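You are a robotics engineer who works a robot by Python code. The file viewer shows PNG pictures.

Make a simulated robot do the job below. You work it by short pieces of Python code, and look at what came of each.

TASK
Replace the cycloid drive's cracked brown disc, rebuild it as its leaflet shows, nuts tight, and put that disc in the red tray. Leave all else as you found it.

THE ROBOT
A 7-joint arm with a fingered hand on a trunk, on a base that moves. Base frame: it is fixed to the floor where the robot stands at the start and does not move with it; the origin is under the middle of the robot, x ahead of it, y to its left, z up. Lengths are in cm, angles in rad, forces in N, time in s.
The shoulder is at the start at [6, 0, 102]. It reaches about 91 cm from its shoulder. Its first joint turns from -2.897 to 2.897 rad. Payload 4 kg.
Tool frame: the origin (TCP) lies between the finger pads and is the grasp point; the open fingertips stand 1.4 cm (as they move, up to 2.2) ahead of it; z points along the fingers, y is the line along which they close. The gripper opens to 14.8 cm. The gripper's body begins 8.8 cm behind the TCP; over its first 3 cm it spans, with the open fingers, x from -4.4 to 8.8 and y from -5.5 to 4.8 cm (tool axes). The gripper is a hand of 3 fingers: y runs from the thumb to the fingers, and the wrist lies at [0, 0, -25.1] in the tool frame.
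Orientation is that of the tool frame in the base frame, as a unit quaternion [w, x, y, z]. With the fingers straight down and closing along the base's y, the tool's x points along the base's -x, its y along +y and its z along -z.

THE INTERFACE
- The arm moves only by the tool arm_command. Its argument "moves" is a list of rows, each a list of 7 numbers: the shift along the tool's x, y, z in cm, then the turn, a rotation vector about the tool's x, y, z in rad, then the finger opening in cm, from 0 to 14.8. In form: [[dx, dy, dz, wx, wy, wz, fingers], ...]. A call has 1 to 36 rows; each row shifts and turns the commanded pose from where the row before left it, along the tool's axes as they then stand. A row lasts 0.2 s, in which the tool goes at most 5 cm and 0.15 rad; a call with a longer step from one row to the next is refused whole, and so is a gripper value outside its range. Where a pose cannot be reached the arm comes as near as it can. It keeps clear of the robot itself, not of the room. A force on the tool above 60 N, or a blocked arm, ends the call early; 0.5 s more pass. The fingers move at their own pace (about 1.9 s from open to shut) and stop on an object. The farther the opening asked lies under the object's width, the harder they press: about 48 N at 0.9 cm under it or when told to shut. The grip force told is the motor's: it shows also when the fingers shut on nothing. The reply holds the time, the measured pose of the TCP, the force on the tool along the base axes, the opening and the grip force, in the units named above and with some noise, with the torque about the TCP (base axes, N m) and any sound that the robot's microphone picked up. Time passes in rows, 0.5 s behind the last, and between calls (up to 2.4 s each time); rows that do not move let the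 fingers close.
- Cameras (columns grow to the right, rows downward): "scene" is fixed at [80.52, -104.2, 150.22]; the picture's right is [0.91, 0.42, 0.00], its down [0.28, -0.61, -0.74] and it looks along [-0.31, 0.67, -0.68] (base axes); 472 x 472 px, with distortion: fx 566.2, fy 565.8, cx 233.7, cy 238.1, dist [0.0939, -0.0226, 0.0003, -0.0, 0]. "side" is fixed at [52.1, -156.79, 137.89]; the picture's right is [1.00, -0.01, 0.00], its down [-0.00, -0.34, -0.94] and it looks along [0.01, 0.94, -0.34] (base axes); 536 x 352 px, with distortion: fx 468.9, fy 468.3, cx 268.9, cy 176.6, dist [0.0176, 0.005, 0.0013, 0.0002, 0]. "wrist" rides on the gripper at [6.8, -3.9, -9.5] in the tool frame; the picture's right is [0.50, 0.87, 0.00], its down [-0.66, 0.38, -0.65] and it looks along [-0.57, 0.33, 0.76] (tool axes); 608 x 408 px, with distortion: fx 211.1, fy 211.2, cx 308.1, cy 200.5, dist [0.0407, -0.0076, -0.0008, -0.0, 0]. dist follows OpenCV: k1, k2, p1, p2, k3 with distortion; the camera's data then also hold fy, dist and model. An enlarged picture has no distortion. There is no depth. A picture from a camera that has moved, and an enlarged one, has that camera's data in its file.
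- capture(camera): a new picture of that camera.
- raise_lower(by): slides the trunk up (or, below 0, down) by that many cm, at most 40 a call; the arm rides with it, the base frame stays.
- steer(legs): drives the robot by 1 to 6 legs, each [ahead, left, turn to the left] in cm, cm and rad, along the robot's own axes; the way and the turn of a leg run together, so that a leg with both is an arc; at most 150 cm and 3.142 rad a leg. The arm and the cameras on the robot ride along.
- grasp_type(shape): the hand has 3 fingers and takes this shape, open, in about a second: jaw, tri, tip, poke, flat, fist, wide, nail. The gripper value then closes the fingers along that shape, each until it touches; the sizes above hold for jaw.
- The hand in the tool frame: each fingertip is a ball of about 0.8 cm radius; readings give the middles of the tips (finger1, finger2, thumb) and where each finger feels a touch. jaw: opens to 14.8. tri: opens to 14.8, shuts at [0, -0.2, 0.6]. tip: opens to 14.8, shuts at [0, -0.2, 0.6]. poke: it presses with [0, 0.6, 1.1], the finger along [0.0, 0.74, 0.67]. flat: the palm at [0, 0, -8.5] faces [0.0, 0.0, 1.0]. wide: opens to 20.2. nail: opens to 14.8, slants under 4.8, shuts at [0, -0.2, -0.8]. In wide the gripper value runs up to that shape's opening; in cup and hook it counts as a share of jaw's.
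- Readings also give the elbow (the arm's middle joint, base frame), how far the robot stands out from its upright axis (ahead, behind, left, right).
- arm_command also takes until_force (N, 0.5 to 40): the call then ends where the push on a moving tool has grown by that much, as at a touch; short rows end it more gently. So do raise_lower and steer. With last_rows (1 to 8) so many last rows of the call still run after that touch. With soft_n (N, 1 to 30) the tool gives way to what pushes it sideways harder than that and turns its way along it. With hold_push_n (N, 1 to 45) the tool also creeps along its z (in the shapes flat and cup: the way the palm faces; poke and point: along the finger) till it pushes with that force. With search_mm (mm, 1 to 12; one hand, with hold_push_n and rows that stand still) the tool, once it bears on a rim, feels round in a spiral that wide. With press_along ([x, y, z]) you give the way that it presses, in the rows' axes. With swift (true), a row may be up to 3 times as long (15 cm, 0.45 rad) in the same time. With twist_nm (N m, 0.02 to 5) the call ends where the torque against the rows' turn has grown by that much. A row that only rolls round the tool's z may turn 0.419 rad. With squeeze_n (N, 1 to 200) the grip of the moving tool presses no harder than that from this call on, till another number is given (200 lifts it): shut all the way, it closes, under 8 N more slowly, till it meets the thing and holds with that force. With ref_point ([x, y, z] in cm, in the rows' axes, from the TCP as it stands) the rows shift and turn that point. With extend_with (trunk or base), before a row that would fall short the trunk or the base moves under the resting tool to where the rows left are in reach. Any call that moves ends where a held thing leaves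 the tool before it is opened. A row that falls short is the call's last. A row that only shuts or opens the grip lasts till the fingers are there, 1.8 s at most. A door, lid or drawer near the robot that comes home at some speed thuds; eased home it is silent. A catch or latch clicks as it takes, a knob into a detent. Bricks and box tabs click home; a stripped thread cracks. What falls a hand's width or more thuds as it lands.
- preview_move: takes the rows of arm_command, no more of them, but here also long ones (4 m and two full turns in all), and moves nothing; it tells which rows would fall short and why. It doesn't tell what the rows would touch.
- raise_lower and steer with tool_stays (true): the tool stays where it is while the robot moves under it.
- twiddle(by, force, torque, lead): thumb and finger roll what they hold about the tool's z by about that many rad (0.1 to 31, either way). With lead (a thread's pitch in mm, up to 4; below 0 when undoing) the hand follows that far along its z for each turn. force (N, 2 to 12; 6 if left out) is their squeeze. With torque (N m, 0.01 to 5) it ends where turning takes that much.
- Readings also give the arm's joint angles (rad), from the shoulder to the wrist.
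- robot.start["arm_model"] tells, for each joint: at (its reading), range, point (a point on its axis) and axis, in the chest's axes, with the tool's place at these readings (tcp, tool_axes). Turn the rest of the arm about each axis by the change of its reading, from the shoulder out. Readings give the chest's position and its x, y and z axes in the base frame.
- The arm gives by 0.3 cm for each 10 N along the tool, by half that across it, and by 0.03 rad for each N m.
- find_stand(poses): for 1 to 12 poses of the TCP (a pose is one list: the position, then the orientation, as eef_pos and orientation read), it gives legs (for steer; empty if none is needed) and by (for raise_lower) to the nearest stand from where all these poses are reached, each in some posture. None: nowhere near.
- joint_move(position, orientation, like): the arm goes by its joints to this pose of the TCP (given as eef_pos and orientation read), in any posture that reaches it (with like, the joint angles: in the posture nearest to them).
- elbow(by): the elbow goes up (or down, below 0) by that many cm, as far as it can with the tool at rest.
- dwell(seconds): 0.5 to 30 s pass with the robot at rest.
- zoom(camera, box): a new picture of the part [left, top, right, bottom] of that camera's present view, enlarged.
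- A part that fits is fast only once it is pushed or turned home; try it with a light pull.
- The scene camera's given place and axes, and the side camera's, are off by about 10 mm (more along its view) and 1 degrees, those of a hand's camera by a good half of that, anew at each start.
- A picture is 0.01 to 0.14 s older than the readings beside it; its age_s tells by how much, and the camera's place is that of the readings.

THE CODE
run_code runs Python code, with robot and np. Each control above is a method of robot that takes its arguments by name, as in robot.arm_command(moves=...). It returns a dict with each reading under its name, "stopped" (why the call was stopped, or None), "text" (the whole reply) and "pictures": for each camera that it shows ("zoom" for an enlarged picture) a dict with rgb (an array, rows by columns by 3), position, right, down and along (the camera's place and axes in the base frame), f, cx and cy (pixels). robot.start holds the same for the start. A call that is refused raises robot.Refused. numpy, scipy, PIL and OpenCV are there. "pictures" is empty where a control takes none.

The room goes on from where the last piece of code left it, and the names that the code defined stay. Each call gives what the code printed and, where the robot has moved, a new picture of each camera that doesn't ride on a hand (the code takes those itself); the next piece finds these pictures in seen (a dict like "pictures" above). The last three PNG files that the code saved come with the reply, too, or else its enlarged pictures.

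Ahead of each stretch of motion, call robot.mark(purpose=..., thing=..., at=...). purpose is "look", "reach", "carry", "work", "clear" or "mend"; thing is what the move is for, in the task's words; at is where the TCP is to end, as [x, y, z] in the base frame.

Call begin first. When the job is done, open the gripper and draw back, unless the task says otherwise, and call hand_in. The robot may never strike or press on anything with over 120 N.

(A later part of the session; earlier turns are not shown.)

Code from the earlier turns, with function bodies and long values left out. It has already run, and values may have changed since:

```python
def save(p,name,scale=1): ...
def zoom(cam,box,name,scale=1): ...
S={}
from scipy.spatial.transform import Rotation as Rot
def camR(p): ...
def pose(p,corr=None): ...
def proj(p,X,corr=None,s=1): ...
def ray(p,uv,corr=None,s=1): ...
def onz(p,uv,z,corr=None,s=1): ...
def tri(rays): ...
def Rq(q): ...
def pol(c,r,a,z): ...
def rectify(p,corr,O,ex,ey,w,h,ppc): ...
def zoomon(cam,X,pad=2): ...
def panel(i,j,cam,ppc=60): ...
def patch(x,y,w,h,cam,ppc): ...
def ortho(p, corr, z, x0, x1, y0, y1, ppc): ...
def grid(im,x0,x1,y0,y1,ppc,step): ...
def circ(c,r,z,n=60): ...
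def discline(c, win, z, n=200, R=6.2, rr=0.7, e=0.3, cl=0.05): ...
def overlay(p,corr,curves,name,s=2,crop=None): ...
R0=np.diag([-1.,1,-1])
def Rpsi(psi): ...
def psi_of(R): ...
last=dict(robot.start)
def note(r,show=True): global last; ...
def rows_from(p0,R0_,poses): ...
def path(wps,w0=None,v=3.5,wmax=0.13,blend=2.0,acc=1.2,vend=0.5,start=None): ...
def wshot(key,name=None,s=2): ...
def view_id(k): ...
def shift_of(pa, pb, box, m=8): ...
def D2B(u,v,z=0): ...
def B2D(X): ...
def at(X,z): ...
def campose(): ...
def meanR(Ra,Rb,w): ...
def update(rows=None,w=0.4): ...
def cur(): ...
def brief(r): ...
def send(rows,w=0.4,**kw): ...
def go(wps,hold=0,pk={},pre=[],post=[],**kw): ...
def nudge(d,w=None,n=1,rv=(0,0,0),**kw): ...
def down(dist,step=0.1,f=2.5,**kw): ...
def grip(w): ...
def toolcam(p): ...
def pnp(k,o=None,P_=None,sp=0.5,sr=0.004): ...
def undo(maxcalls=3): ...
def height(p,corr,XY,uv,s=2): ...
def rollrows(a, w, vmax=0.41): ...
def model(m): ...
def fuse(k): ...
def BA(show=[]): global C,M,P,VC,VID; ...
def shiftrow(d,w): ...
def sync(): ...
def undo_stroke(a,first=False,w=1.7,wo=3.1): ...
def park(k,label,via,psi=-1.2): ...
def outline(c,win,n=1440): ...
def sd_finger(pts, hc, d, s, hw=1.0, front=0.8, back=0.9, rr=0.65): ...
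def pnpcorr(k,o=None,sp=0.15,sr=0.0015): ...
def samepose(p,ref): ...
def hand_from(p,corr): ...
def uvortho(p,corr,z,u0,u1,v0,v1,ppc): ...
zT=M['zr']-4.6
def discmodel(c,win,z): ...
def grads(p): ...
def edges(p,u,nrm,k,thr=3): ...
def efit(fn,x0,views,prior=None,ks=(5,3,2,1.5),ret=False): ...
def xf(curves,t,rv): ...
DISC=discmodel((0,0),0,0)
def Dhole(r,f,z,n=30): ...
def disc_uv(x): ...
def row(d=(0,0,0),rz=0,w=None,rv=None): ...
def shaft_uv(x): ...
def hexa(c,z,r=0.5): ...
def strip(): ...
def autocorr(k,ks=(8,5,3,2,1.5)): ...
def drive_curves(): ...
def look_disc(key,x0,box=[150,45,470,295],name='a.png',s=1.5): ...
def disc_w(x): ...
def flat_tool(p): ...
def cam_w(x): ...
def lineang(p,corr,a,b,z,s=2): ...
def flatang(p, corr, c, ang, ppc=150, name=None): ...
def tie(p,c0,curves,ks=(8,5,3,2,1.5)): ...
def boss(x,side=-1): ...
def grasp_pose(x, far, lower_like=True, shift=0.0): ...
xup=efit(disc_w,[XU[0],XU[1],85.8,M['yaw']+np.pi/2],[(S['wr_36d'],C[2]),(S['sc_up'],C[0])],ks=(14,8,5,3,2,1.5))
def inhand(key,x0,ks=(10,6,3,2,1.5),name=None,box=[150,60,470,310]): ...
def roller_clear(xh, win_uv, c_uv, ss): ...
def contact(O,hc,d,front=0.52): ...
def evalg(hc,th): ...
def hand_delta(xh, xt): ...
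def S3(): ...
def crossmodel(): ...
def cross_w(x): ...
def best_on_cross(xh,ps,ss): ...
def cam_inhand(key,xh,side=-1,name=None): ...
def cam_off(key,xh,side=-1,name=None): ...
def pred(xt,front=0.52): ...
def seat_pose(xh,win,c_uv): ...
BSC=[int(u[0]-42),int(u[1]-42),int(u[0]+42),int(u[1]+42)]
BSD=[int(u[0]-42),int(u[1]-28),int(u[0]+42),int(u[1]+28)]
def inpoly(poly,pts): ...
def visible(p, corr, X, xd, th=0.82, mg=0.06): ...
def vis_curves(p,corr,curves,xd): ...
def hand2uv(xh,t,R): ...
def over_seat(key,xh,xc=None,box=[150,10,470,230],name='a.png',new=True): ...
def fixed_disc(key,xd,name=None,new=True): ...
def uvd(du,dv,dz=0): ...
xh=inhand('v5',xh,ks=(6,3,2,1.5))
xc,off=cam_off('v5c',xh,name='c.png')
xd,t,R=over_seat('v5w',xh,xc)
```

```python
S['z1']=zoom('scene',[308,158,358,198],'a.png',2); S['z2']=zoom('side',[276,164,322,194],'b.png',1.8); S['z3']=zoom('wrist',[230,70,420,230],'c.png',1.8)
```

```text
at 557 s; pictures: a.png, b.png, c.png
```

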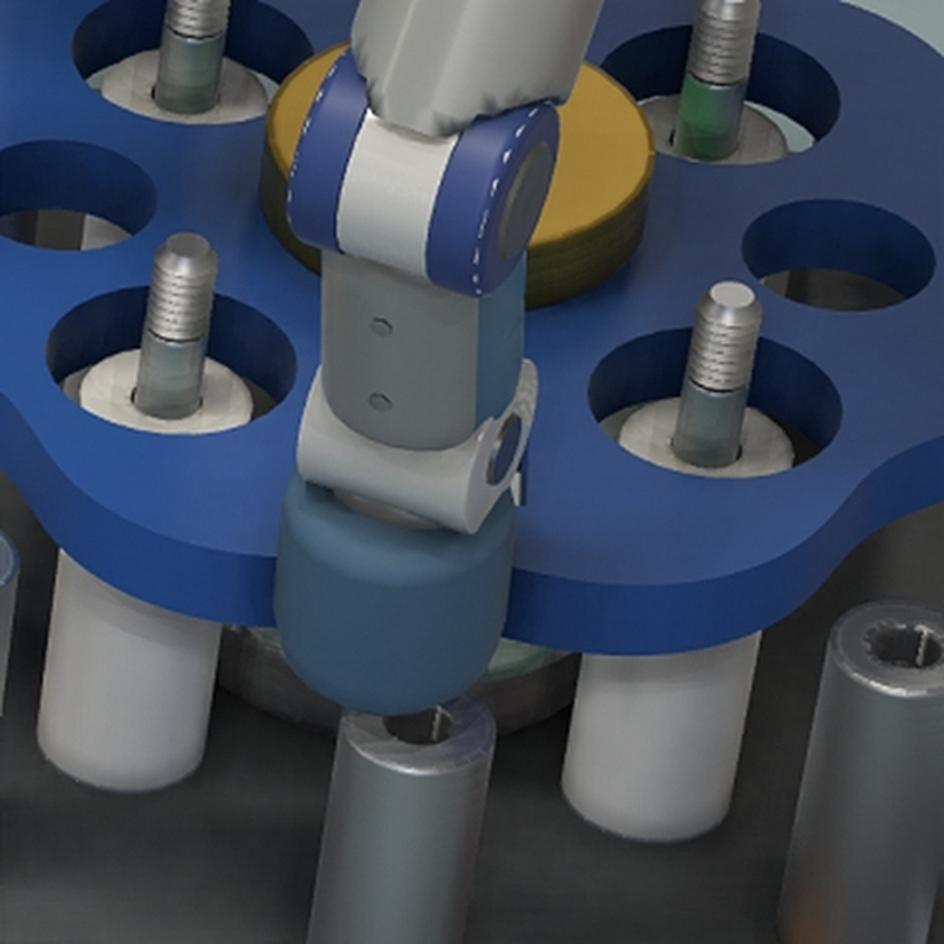

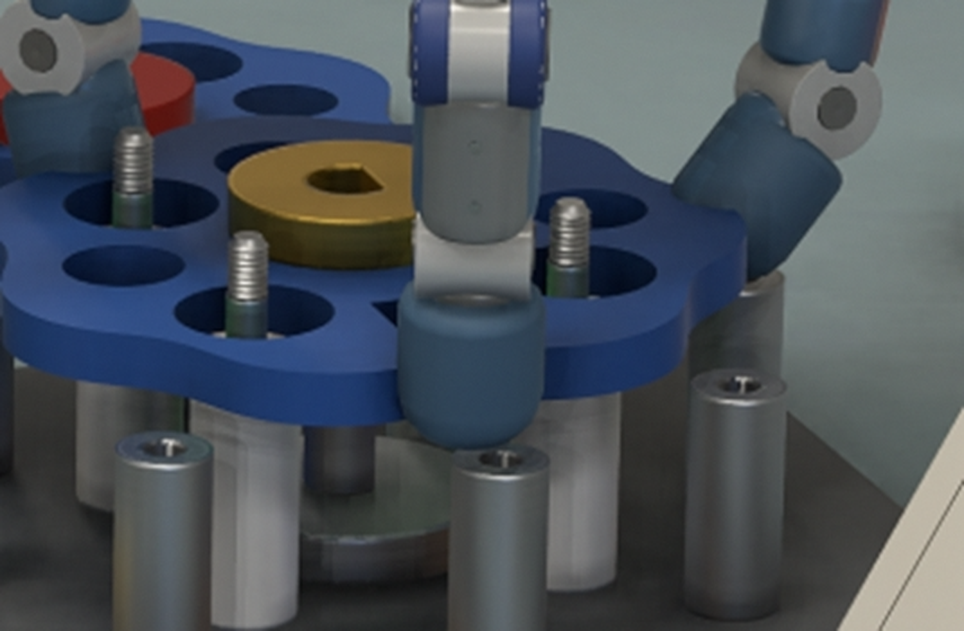

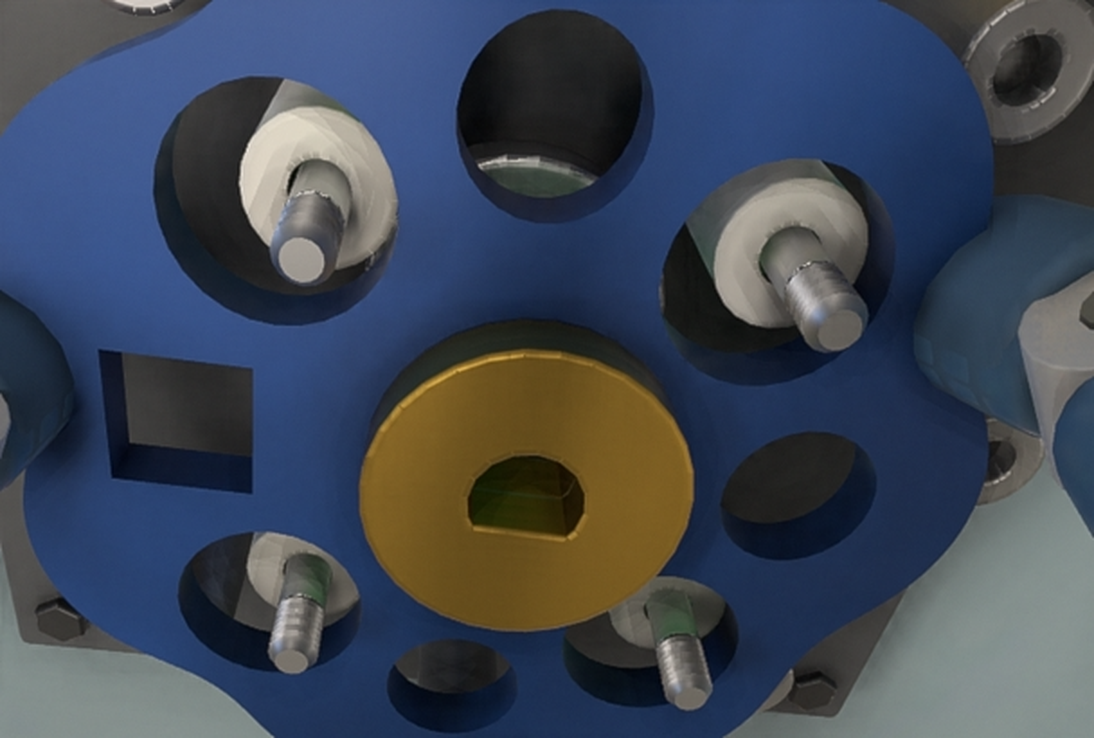

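```python
p,R=cur(); Rf=R@R0.T
ax=Rf@np.array([0.36,-0.93,0])*0.026   # lowers the side away from finger 2
piv=p+Rf@np.array([3.9,1.9,-1.5]); dpos=Rot.from_rotvec(ax).apply(p-piv)-(p-piv)+[0,0,0.02]
cen=p+Rf@np.array([xh[0],xh[1],-1.1]); print(dpos,Rot.from_rotvec(ax).apply(cen-piv)-(cen-piv))
send(row(dpos/2,rv=ax/2)*2+row()*2)
xh=inhand('v6',xh,ks=(6,3,2,1.5)); xc,off=cam_off('v6c',xh,name='c.png')
xd,t,R=over_seat('v6w',xh,xc); xf_=fixed_disc('v6',xd,'b.png'); S['z2']=zoom('side',[276,164,322,194],'b.png',1.8)
```

```text
[-0.036 -0.011 -0.092] [-0.008 -0.002 -0.157]
t 558.0 pos [62.86, -21.38, 91.0] psi -0.084 tilt [0.024 0.007] F [-0.28, 0.88, 3.08] T [-0.02, -0.07, 0.02] w 9.31 gf 12.0 q7 -1.384 elbow [30.27, -21.48, 112.69] stopped None
    {'fingertips': [[5.61, 3.14, 0.72], [-3.57, 1.7, 0.41], [0.01, -5.5, 0.53]], 'touch': [[5.5, 2.99, 0.69], [-3.37, 1.43, 0.35], [0.11, -5.41, 0.56]]}
    cmd [ 62.991 -21.491  91.078] read-cmd [-0.131  0.111 -0.078] cam-cmd [-0.034  0.039 -0.014] rot [-0.    -0.002 -0.001] [-0.001 -0.001  0.   ]
   efit n=630/828 med=0.25 [-1.695 -0.401 -0.194 -1.194  0.018 -0.034]
   top edge in tool z at f1,f2,thumb [ 0.24 -0.08  0.23] s [6.43 3.95 5.5 ]
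   efit n=125/150 med=0.28 [-1.861 -0.11   0.656  0.456  0.021 -0.038]
   flat off -0.021 cam centre in disc [-0.048  0.332  0.85 ]
   efit n=163/286 med=0.40 [-0.027 -0.022  0.031 -0.001  0.002  0.003]
   efit n=162/283 med=0.38 [-0.028 -0.025  0.032 -0.001  0.002  0.003]
   hand [ 62.919 -21.413  90.997] psi -0.084 disc uv [-0.089 -0.369  5.822 -1.577  0.025 -0.058]
   cam hole bottom uv [-0.051 -0.027] z 5.0249652073267725
   efit n=214/315 med=0.48 [ 0.115 -0.059  0.685]
   efit n=219/344 med=0.41 [0.002 0.052 0.024]
   efit n=1049/1536 med=0.29 [-0.067 -0.309  5.817 -1.577  0.02  -0.062]
at 558 s; pictures: scene, side, a.png, t.png, b.png
```

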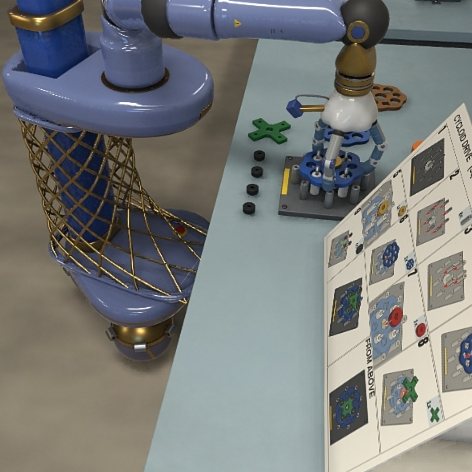

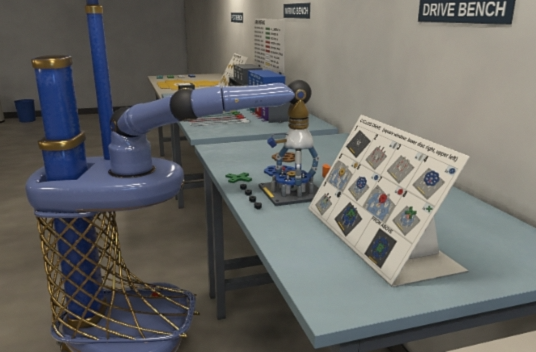

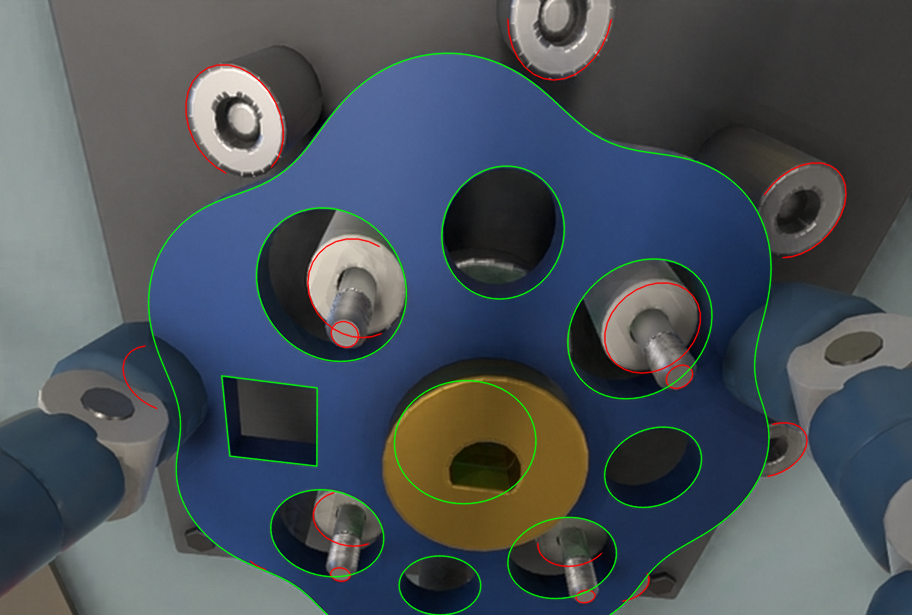

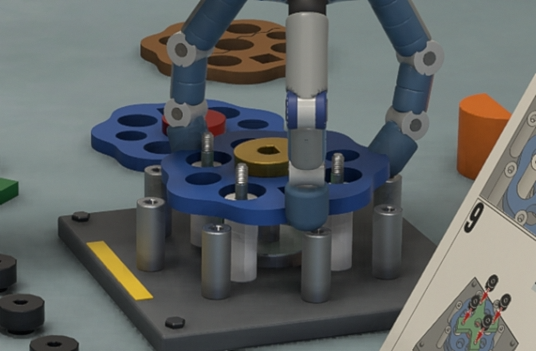

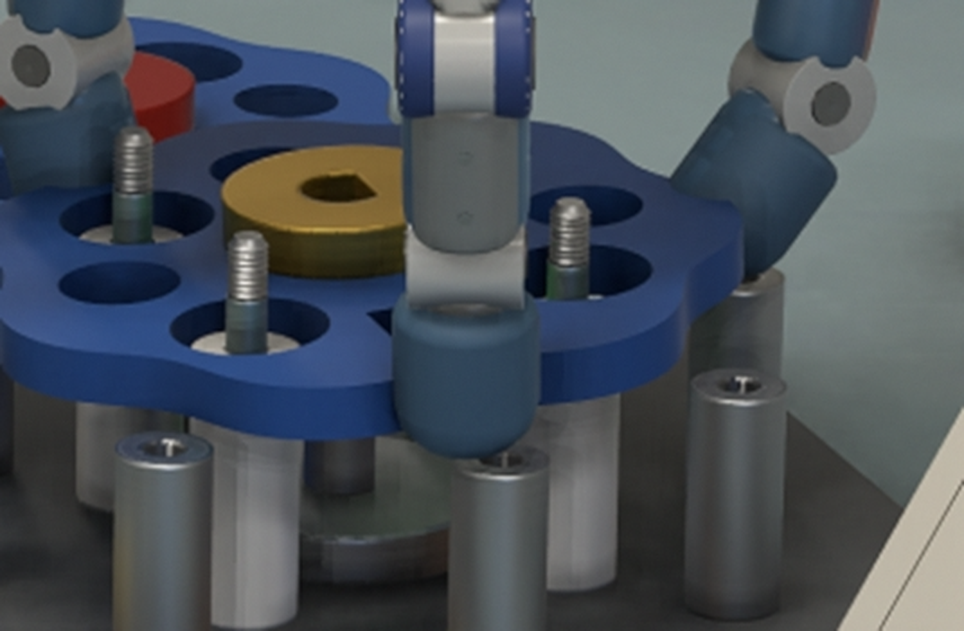

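```python
send(row(uvd(0.03,0.04,0.0),rz=0.003)*2+row()*3)
xh=inhand('v7',xh,ks=(6,3,2,1.5)); xc,off=cam_off('v7c',xh,name='c.png')
xd,t,R=over_seat('v7w',xh,xc); xf_=fixed_disc('v7',xd,'b.png'); S['z2']=zoom('side',[276,164,322,194],'b.png',1.8)
```

```text
t 559.1 pos [63.07, -21.25, 90.91] psi -0.084 tilt [0.02  0.003] F [-0.2, 0.06, 1.15] T [-0.13, -0.01, -0.02] w 9.26 gf 12.0 q7 -1.381 elbow [30.27, -21.48, 112.69] stopped None
    {'fingertips': [[5.61, 3.14, 0.72], [-3.55, 1.7, 0.49], [-0.04, -5.62, 0.58]], 'touch': [[5.52, 3.01, 0.68], [-3.46, 1.5, 0.51], [0.14, -5.47, 0.7]]}
    cmd [ 62.991 -21.367  91.059] read-cmd [ 0.079  0.117 -0.149] cam-cmd [ 0.018  0.079 -0.031] rot [-0.004  0.002 -0.007] [-0.004  0.    -0.005]
   efit n=644/828 med=0.25 [-1.672 -0.404 -0.251 -1.196  0.009 -0.018]
   top edge in tool z at f1,f2,thumb [0.28 0.11 0.27] s [6.43 3.94 5.62]
   efit n=123/150 med=0.38 [-1.85  -0.144  0.601  0.463  0.011 -0.022]
   flat off -0.017 cam centre in disc [-0.071  0.307  0.852]
   efit n=178/298 med=0.49 [-0.016 -0.138  0.004 -0.001  0.002  0.003]
   efit n=176/317 med=0.44 [-0.019 -0.147  0.001 -0.002  0.002  0.004]
   hand [ 62.955 -21.309  90.883] psi -0.085 disc uv [-0.002 -0.291  5.656 -1.579  0.015 -0.04 ]
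   cam hole bottom uv [-0.019  0.02 ] z 4.857140625265245
   efit n=245/363 med=0.51 [ 0.117 -0.057  0.704]
   efit n=211/361 med=0.40 [0.006 0.054 0.066]
   efit n=1016/1536 med=0.28 [ 0.021 -0.236  5.643 -1.58   0.01  -0.043]
at 559 s; pictures: scene, side, a.png, t.png, b.png
```

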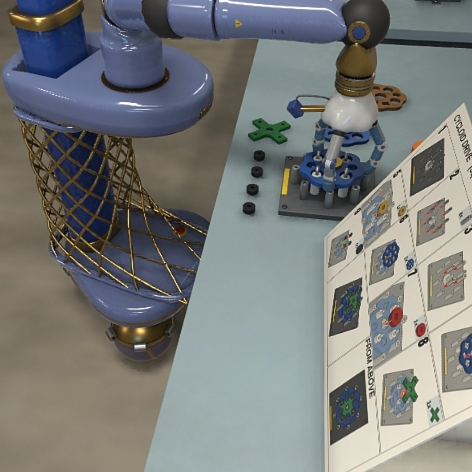

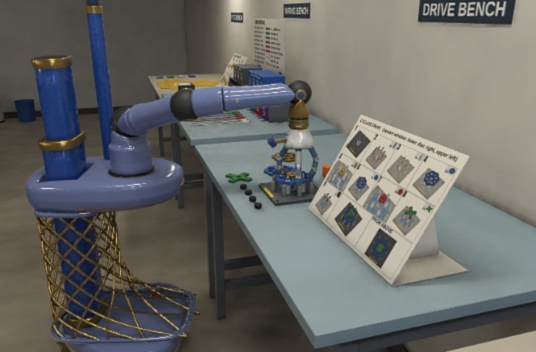

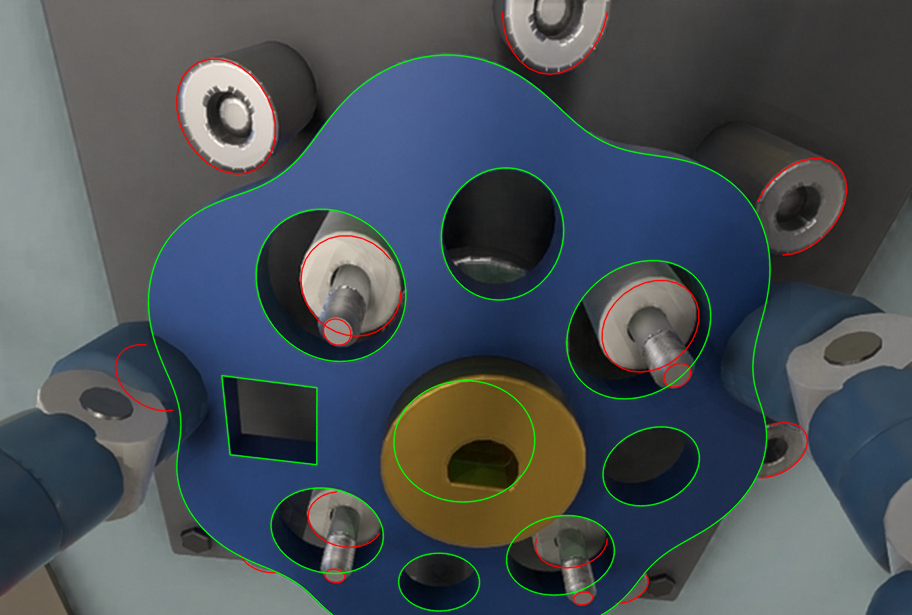

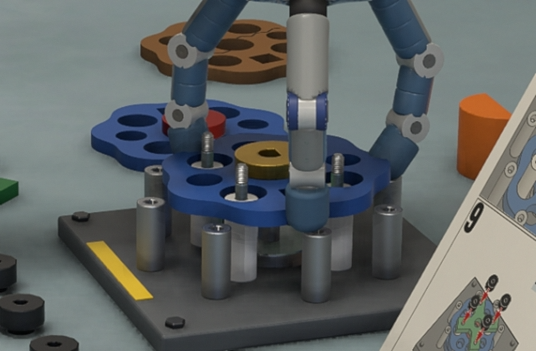

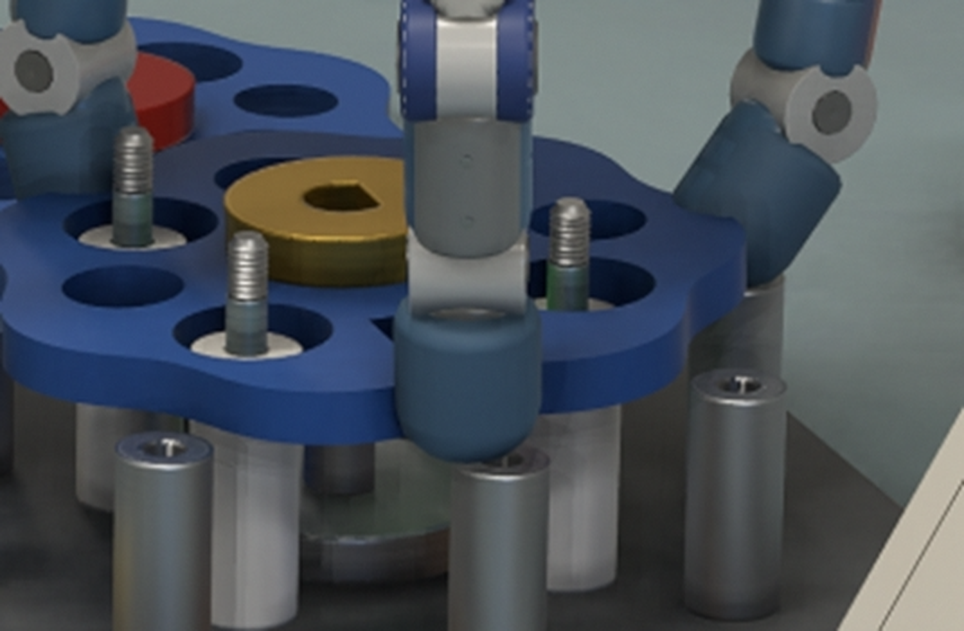

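```python
robot.mark(purpose='clear',thing='new disc',at=[63.0,-21.3,91.1])
send(grip(11.6))
S['z2']=zoom('side',BSD,'b.png',1.5); S['z1']=zoom('scene',BSC,'a.png',1.5); S['z3']=zoom('wrist',[150,10,470,230],'c.png',1.5)
```

```text
t 560.8 pos [63.09, -21.27, 90.87] psi -0.084 tilt [0.022 0.007] F [0.11, 0.09, 0.4] T [-0.04, 0.0, -0.03] w 12.0 gf 0.1 q7 -1.382 elbow [30.28, -21.26, 112.62] stopped None
    {'fingertips': [[5.95, 3.44, 0.58], [-5.72, 3.23, 0.62], [0.01, -6.7, 0.63]], 'touch': [None, None, [-0.08, -6.53, 1.3]]}
    cmd [ 63.011 -21.328  91.023] read-cmd [ 0.079  0.058 -0.153] cam-cmd [-0.089 -0.033 -0.074] rot [ 0.002 -0.    -0.004] [-0.    -0.001 -0.002]
at 561 s; pictures: scene, side, b.png, a.png, c.png
```

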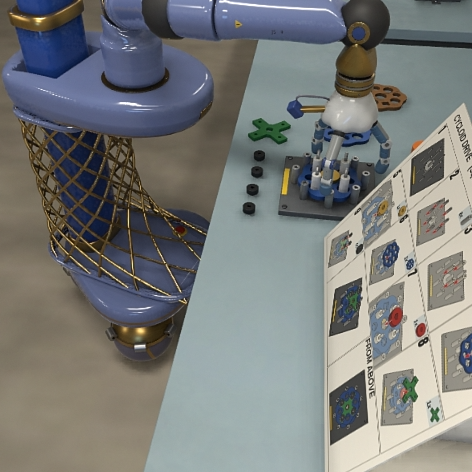

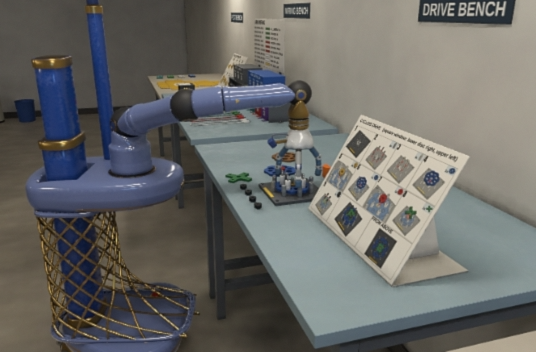

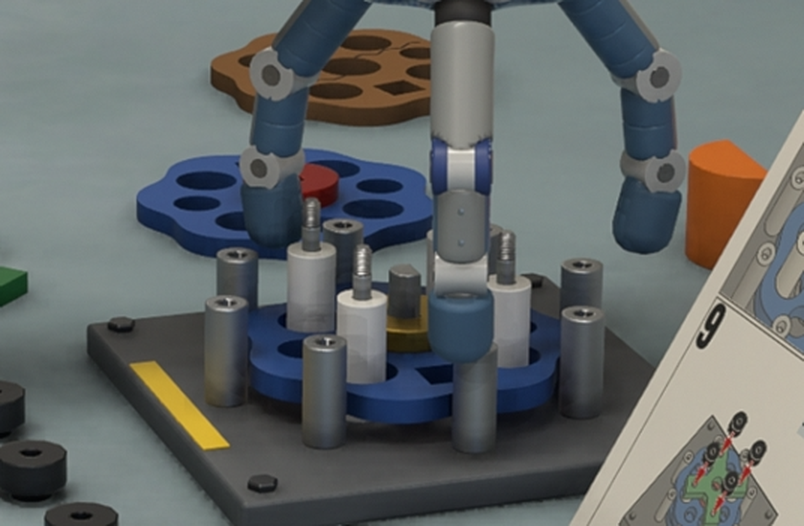

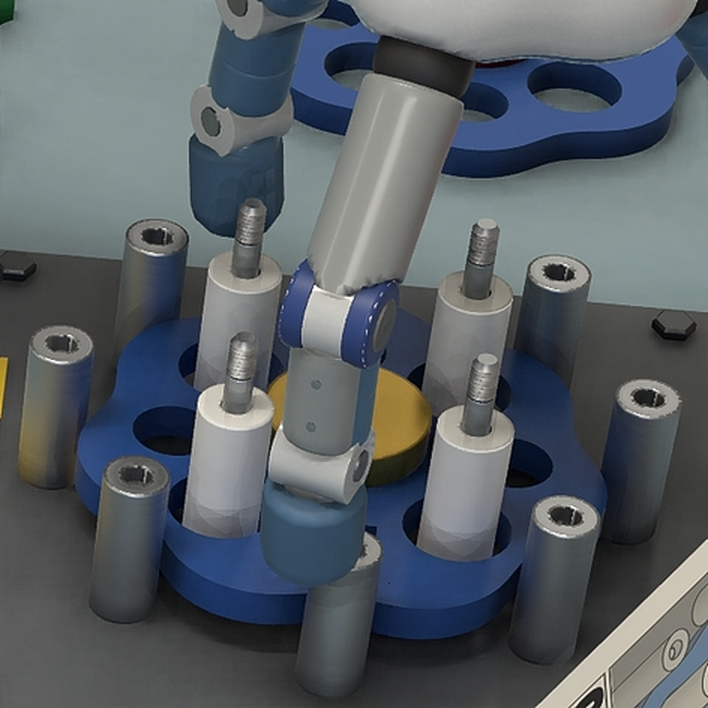

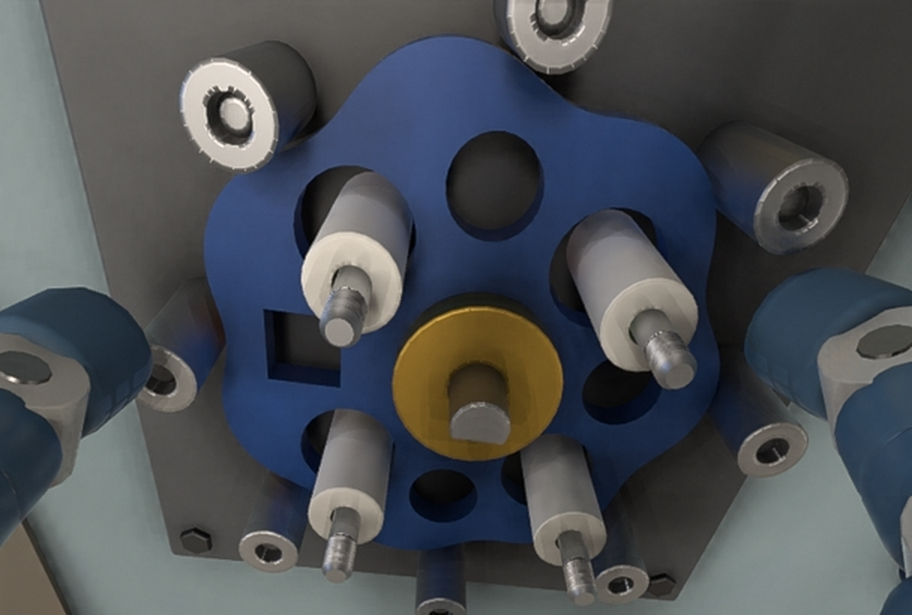

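```python
x,cor,t,R=look_disc('w1',[0,-0.3,2.82,-np.pi/2,0,0],box=[170,10,450,220],name='a.png')
def cam_uv(x): return cam_w([*D2B(x[0],x[1],zT+x[2]),M['yaw']+x[3]])
xy=efit(cam_uv,[0,0,3.62,0],[(S['w1'],cor)],prior=[0.03,0.03,1,0.01])
xf_=efit(lambda x:disc_uv(x)[:1]+disc_uv(x)[2:],x,[(S['z1'],tie(S['z1'],C[0],drive_curves(),ks=(4,3,2,1.5))),(S['z2'],tie(S['z2'],C[1],drive_curves(),ks=(4,3,2,1.5)))],prior=[1,1,1,0.1,0.01,0.01],ks=(4,3,2,1.5))
print(xup)
u=proj(seen['scene'],np.array([xup[:3]]),C[0])[0]; S['ups']=zoom('scene',[int(u[0]-36),int(u[1]-36),int(u[0]+36),int(u[1]+36)],'b.png',1.5)
u=proj(seen['side'],np.array([xup[:3]]),C[1])[0]; S['upd']=zoom('side',[int(u[0]-30),int(u[1]-20),int(u[0]+30),int(u[1]+20)],'t.png',1.5)
S['upw']=robot.capture(camera='wrist')['pictures']['wrist']; save(S['upw'],'c.png',1.5)
```

```text
efit n=256/522 med=0.48 [-0.051 -0.004  0.132 -0.001  0.004  0.004]
   efit n=609/828 med=0.24 [-0.039 -0.252  2.802 -1.572  0.005 -0.001]
   hand uv [ 1.704 -0.566] z 90.88 tilt [0.022 0.012] psi -0.083
   efit n=115/150 med=0.16 [-0.07  -0.004  3.715  0.   ]
   efit n=274/522 med=0.54 [ 0.01  -0.011  0.066]
   efit n=298/522 med=0.41 [0.015 0.04  0.24 ]
   efit n=688/1536 med=0.27 [-0.017 -0.188  2.763 -1.573  0.004 -0.001]
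[57.87  -0.875 85.805  1.874]
at 561 s; pictures: b.png, t.png, c.png
```

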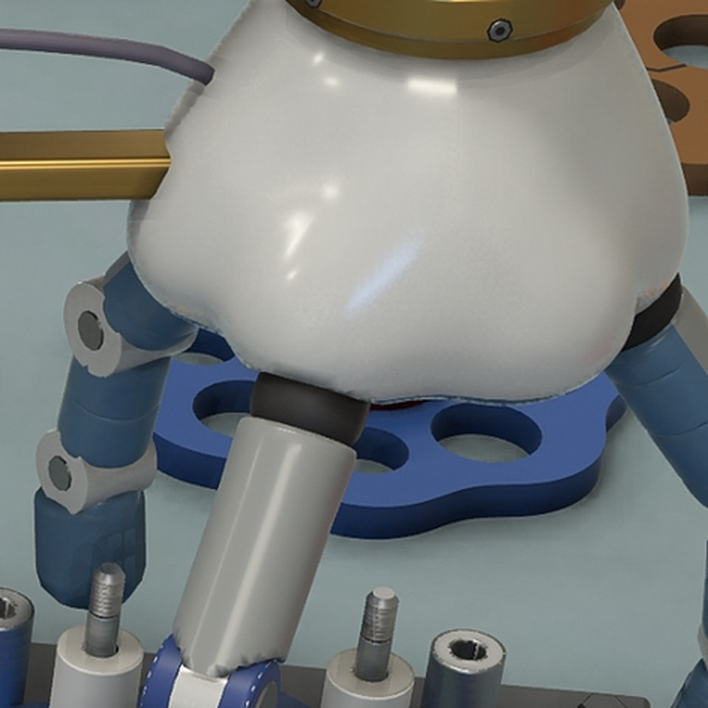

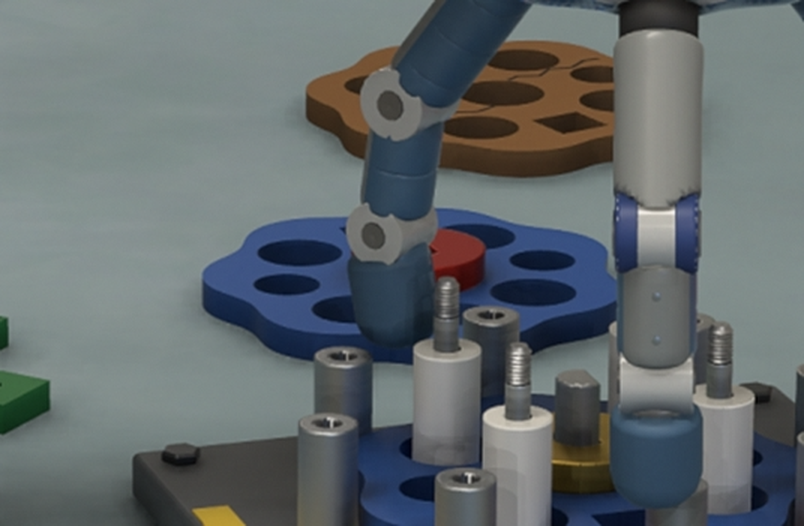

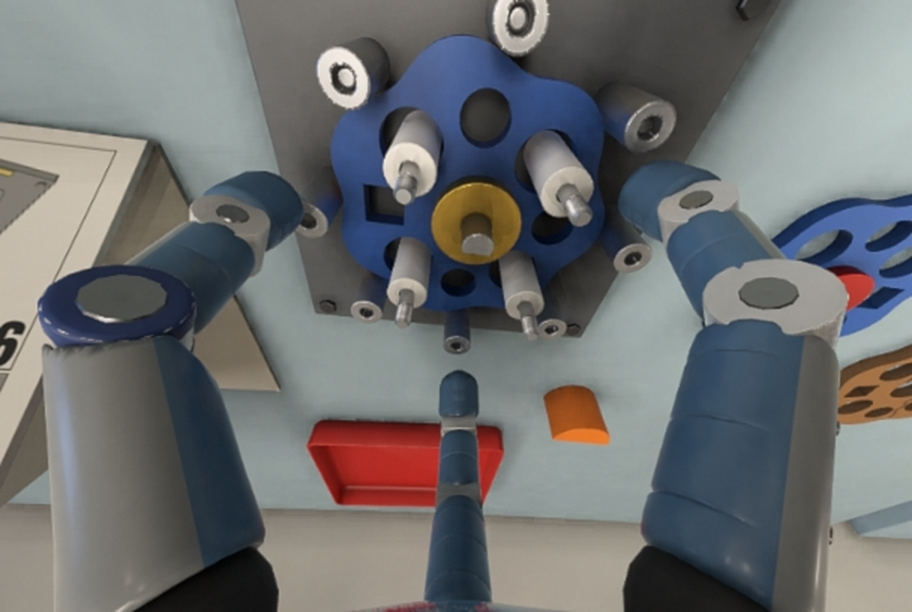

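```python
XU=None
def pred2(xt,front=0.52):
    O_=xf([DISC[0]],0,[0,0,xt[2]])[0][:,:2]+np.array(xt[:2]); o=[]
    for a in np.radians([150,30,-90]):
        s,q,n=contact(O_,np.zeros(2),np.array([np.cos(a),np.sin(a)]),front); o.append((s,n))
    return np.array(o).T
win_h=np.radians(-90+154.29+51.43)  # thumb in a valley
for dy in (0,-0.15,-0.3): print(dy,pred2((0,dy,win_h)))
XU=(0,-0.25,win_h); psu=xup[3]-win_h; print(psu)
hc=xup[:2]-Rot.from_rotvec([0,0,psu]).apply([XU[0],XU[1],0])[:2]
p,R=cur()
robot.mark(purpose='reach',thing='upper disc with red cam',at=[float(hc[0]),float(hc[1]),86.35])
go([([p[0],p[1],94.6],psi_of(R),11.9),([hc[0]+1.5,hc[1]-6,94.6],psu,11.9),([hc[0],hc[1],91.5],psu,11.9),([hc[0],hc[1],88.2],psu,11.9)],pk=dict(v=3.0,acc=0.8,vend=0.3,blend=1.5))
```

```text
0 [[  6.161   6.163   5.641]
 [  7.63   -5.195 -10.09 ]]
-0.15 [[  6.099   6.096   5.791]
 [  4.227  -1.746 -10.09 ]]
-0.3 [[  6.03    6.029   5.941]
 [  0.762  -1.746 -10.09 ]]
-0.14609362759556843
t 564.0 pos [57.77, -0.64, 88.26] psi -0.144 tilt [0.    0.006] F [-0.1, 0.3, 0.7] T [0.03, 0.0, -0.02] w 11.82 gf 0.1 q7 -0.724 elbow [30.82, -19.02, 115.07] stopped None
    {'fingertips': [[6.01, 3.42, 0.63], [-5.85, 3.3, 0.59], [0.01, -6.7, 0.63]]}
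    cmd [57.906 -0.627 88.2  ] read-cmd [-0.136 -0.013  0.06 ] cam-cmd [-0.178 -0.052  0.038] rot [ 0.006 -0.     0.002] [ 0.002 -0.003  0.   ]
at 564 s; pictures: scene, side
```

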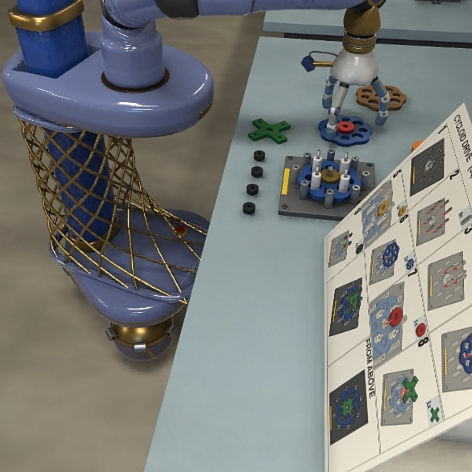

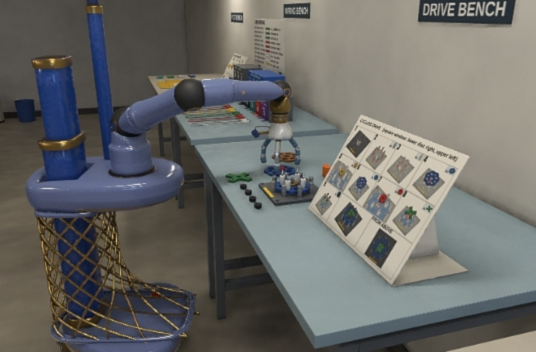

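```python
xh=inhand('x1',[0,-0.25,85.8-last['eef_pos'][2],win_h,0,0],ks=(14,10,6,3,2,1.5),name='b.png',box=[150,40,470,290]); xc,off=cam_off('x1c',xh,side=1,name='a.png')
```

```text
efit n=763/828 med=0.23 [ 0.281 -0.051 -2.45   1.999 -0.002  0.001]
   top edge in tool z at f1,f2,thumb [2.45 2.46 2.44] s [6.91 6.72 6.7 ]
   efit n=133/150 med=0.41 [ 0.341 -0.361 -1.565  0.396 -0.004  0.011]
   flat off 0.082 cam centre in disc [-0.074 -0.307  0.885]
at 564 s; pictures: b.png, t.png, a.png
```

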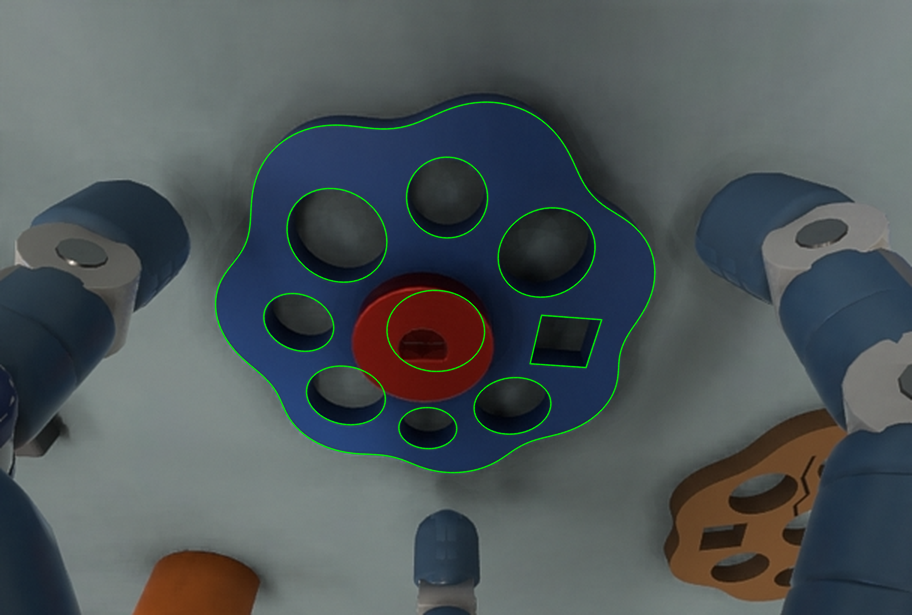

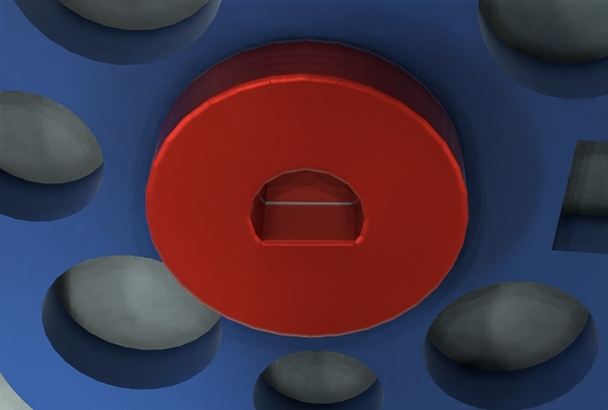

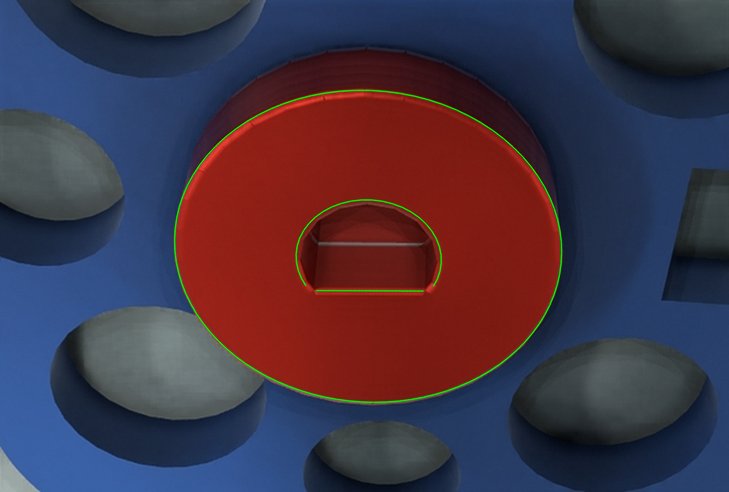

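```python
d,dps=hand_delta(xh,XU); print(d,dps)
send(row(d*0.6+[0,0,-0.6],dps*0.6)+row(d*0.4+[0,0,-0.6],dps*0.4)+row((0,0,-0.35))+row((0,0,-0.1))*6,until_force=2.5)
xh=inhand('x2',[0,-0.25,-0.6,win_h,0,0],ks=(10,6,3,2,1.5),name='b.png',box=[140,60,480,320]); print(pred2((xh[0],xh[1],xh[3])))
```

```text
[0.312 0.156 0.   ] -0.02033840906851836
t 566.2 pos [58.14, -0.37, 86.42] psi -0.162 tilt [0.    0.004] F [-0.7, -0.6, 0.5] T [0.04, -0.01, -0.03] w 11.92 gf 0.0 q7 -0.7 elbow [31.23, -18.77, 114.31] stopped stopped in row 8: the force on the tool changed by as much as was asked; the commanded pose now lies on the row's line, as far along as the tool got
    {'fingertips': [[6.01, 3.42, 0.63], [-5.92, 3.43, 0.66], [0.01, -6.7, 0.63]], 'touch': [[6.24, 3.56, 1.36], [-6.45, 3.43, 1.44], None]}
    cam tcp [58.094 -0.397 86.454]
   efit n=736/828 med=0.24 [ 0.006 -0.254 -0.609  2.018 -0.003  0.   ]
   top edge in tool z at f1,f2,thumb [0.62 0.62 0.59] s [6.91 6.84 6.7 ]
[[  6.045   6.058   5.896]
 [  0.679  -1.828 -10.172]]
at 566 s; pictures: scene, side, t.png, b.png
```

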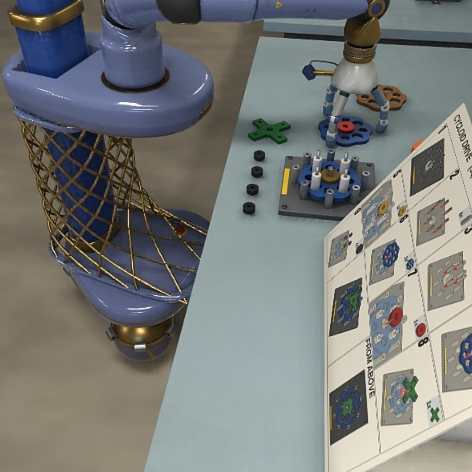

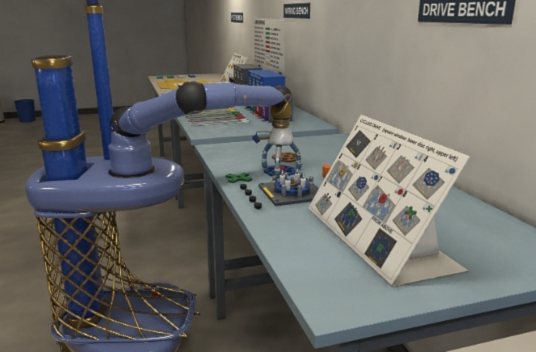

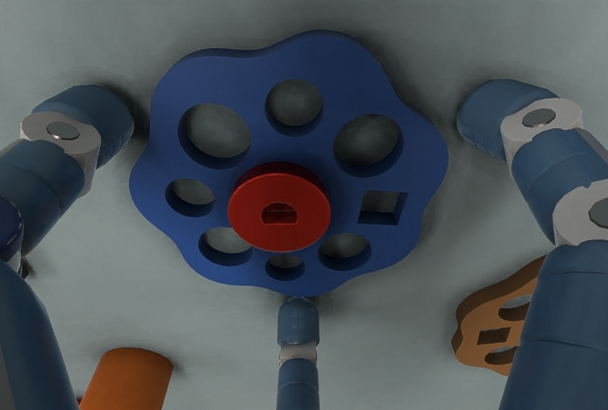

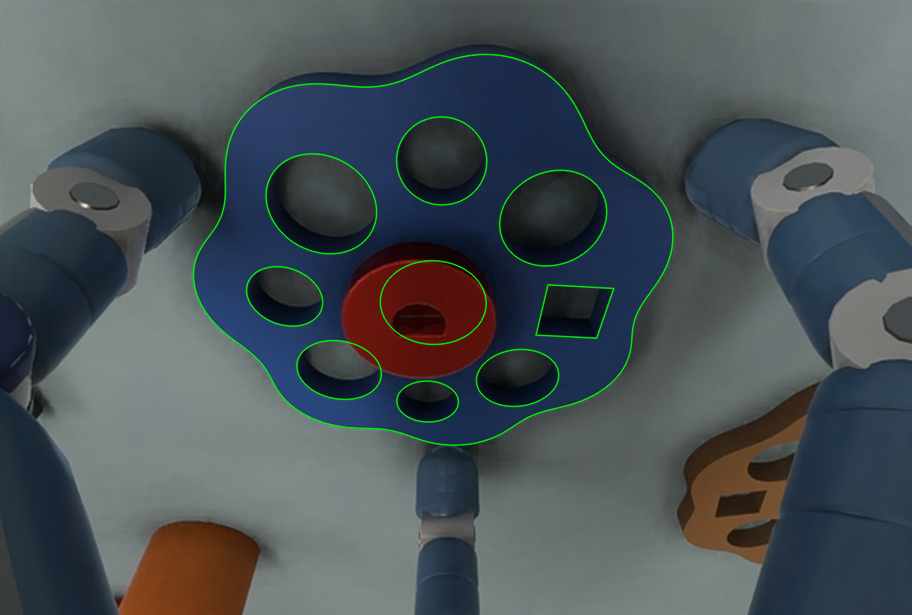

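```python
send(row((0,0,-0.05))+grip(8.5),squeeze_n=8)
xh=inhand('x3',xh,ks=(10,6,3,2,1.5),name='b.png',box=[140,60,480,320]); xc,off=cam_off('x3c',xh,side=1)
S['z2']=zoom('side',[262,150,312,184],'a.png',1.5)
```

```text
t 567.1 pos [58.15, -0.37, 86.45] psi -0.162 tilt [0.002 0.002] F [0.0, -0.2, 1.9] T [0.07, 0.0, 0.0] w 10.63 gf 7.2 q7 -0.7 elbow [31.23, -18.77, 114.31] stopped None
    {'fingertips': [[5.06, 2.98, 0.61], [-5.21, 2.99, 0.52], [-0.02, -6.1, 0.53]], 'touch': [[5.18, 2.91, 1.35], [-5.34, 3.11, 1.42], None]}
    cmd [58.117 -0.384 86.387] read-cmd [0.033 0.014 0.063] cam-cmd [-0.012 -0.009  0.096] rot [-0.002 -0.001  0.001] [-0.001 -0.001 -0.001]
   efit n=720/828 med=0.24 [ 0.041 -0.212 -0.635  2.015 -0.003  0.001]
   top edge in tool z at f1,f2,thumb [0.64 0.65 0.62] s [5.87 6.01 6.1 ]
   efit n=127/150 med=0.46 [ 0.1   -0.516  0.262  0.4   -0.013  0.021]
   flat off 0.081 cam centre in disc [-0.077 -0.3    0.897]
at 567 s; pictures: scene, side, b.png, t.png, a.png
```

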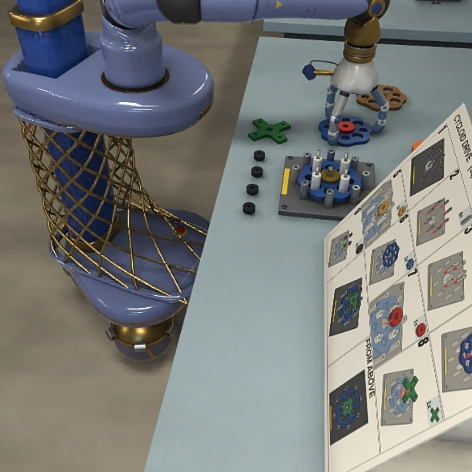

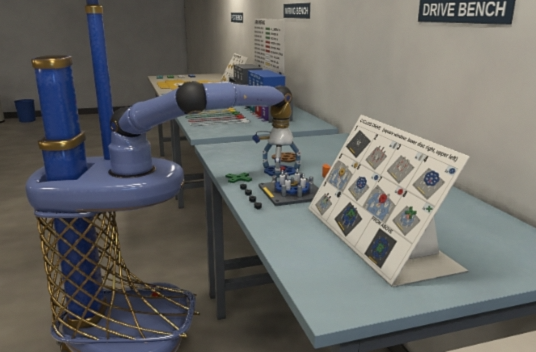

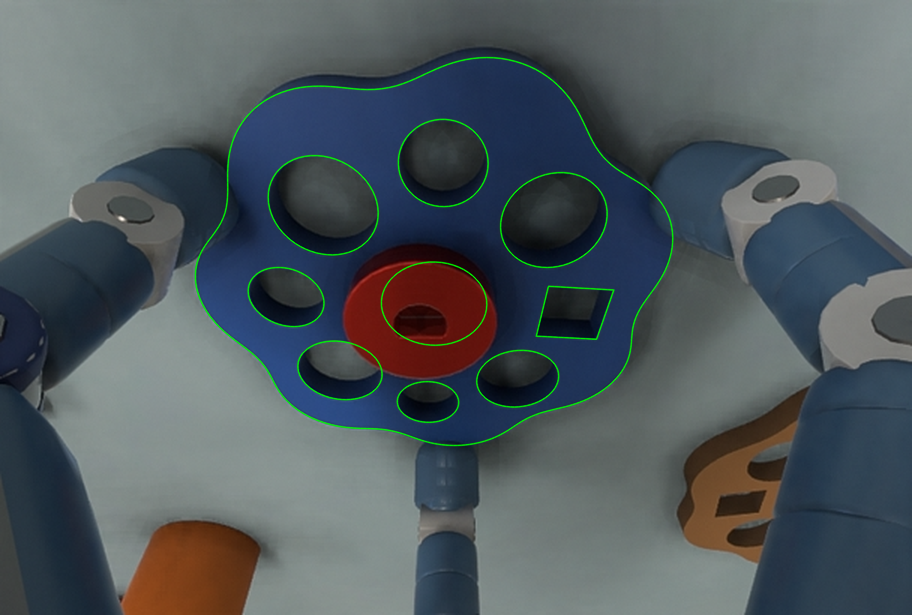

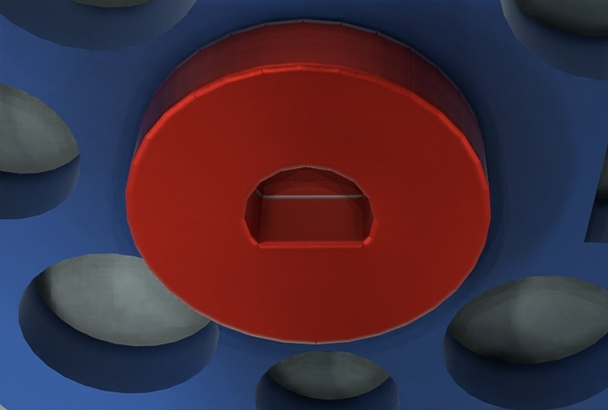

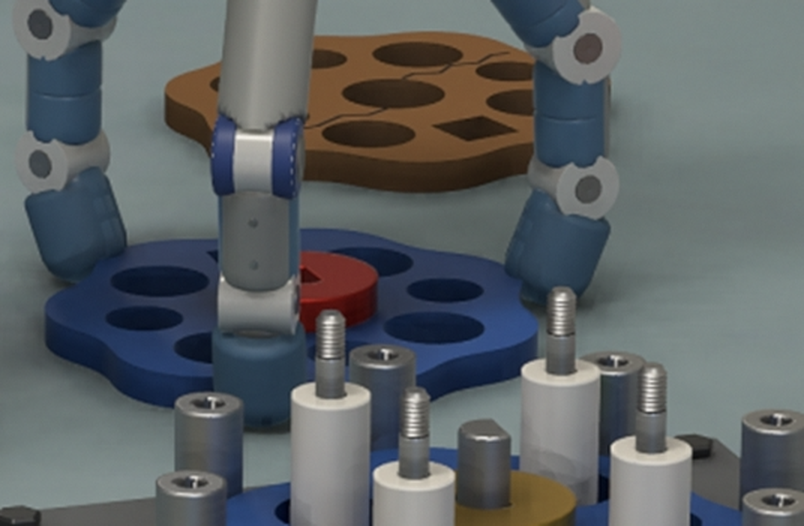

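```python
robot.mark(purpose='work',thing='upper disc with red cam',at=[58.15,-0.37,86.42])
send(row()+row(rz=0.045)*2+row())
xh=inhand('x4',xh,ks=(10,6,3,2,1.5),name='b.png',box=[140,60,480,320]); xc,off=cam_off('x4c',xh,side=1)
```

```text
t 568.2 pos [58.06, -0.26, 86.86] psi -0.078 tilt [-0.002  0.002] F [1.2, 2.1, 12.5] T [0.07, 0.19, -0.13] w 8.94 gf 8.0 q7 -0.785 elbow [31.25, -18.88, 114.01] stopped None
    {'fingertips': [[4.42, 2.73, 0.54], [-4.71, 2.5, 0.58], [-0.01, -5.3, 0.63]], 'touch': [[4.38, 2.76, 1.17], [-4.84, 2.74, 1.45], [-0.06, -5.41, 1.12]]}
    cmd [58.121 -0.383 86.419] read-cmd [-0.061  0.123  0.441] cam-cmd [-0.124 -0.005  0.395] rot [-0.001  0.003 -0.005] [-0.003  0.002 -0.006]
   efit n=672/828 med=0.23 [ 0.148 -0.435 -1.02   1.965 -0.001 -0.003]
   top edge in tool z at f1,f2,thumb [1.04 1.01 1.02] s [5.2  5.33 5.3 ]
   efit n=126/150 med=0.41 [ 0.237 -0.672 -0.171  0.356 -0.001 -0.   ]
   flat off 0.041 cam centre in disc [-0.008 -0.254  0.848]
at 568 s; pictures: scene, side, b.png, t.png
```

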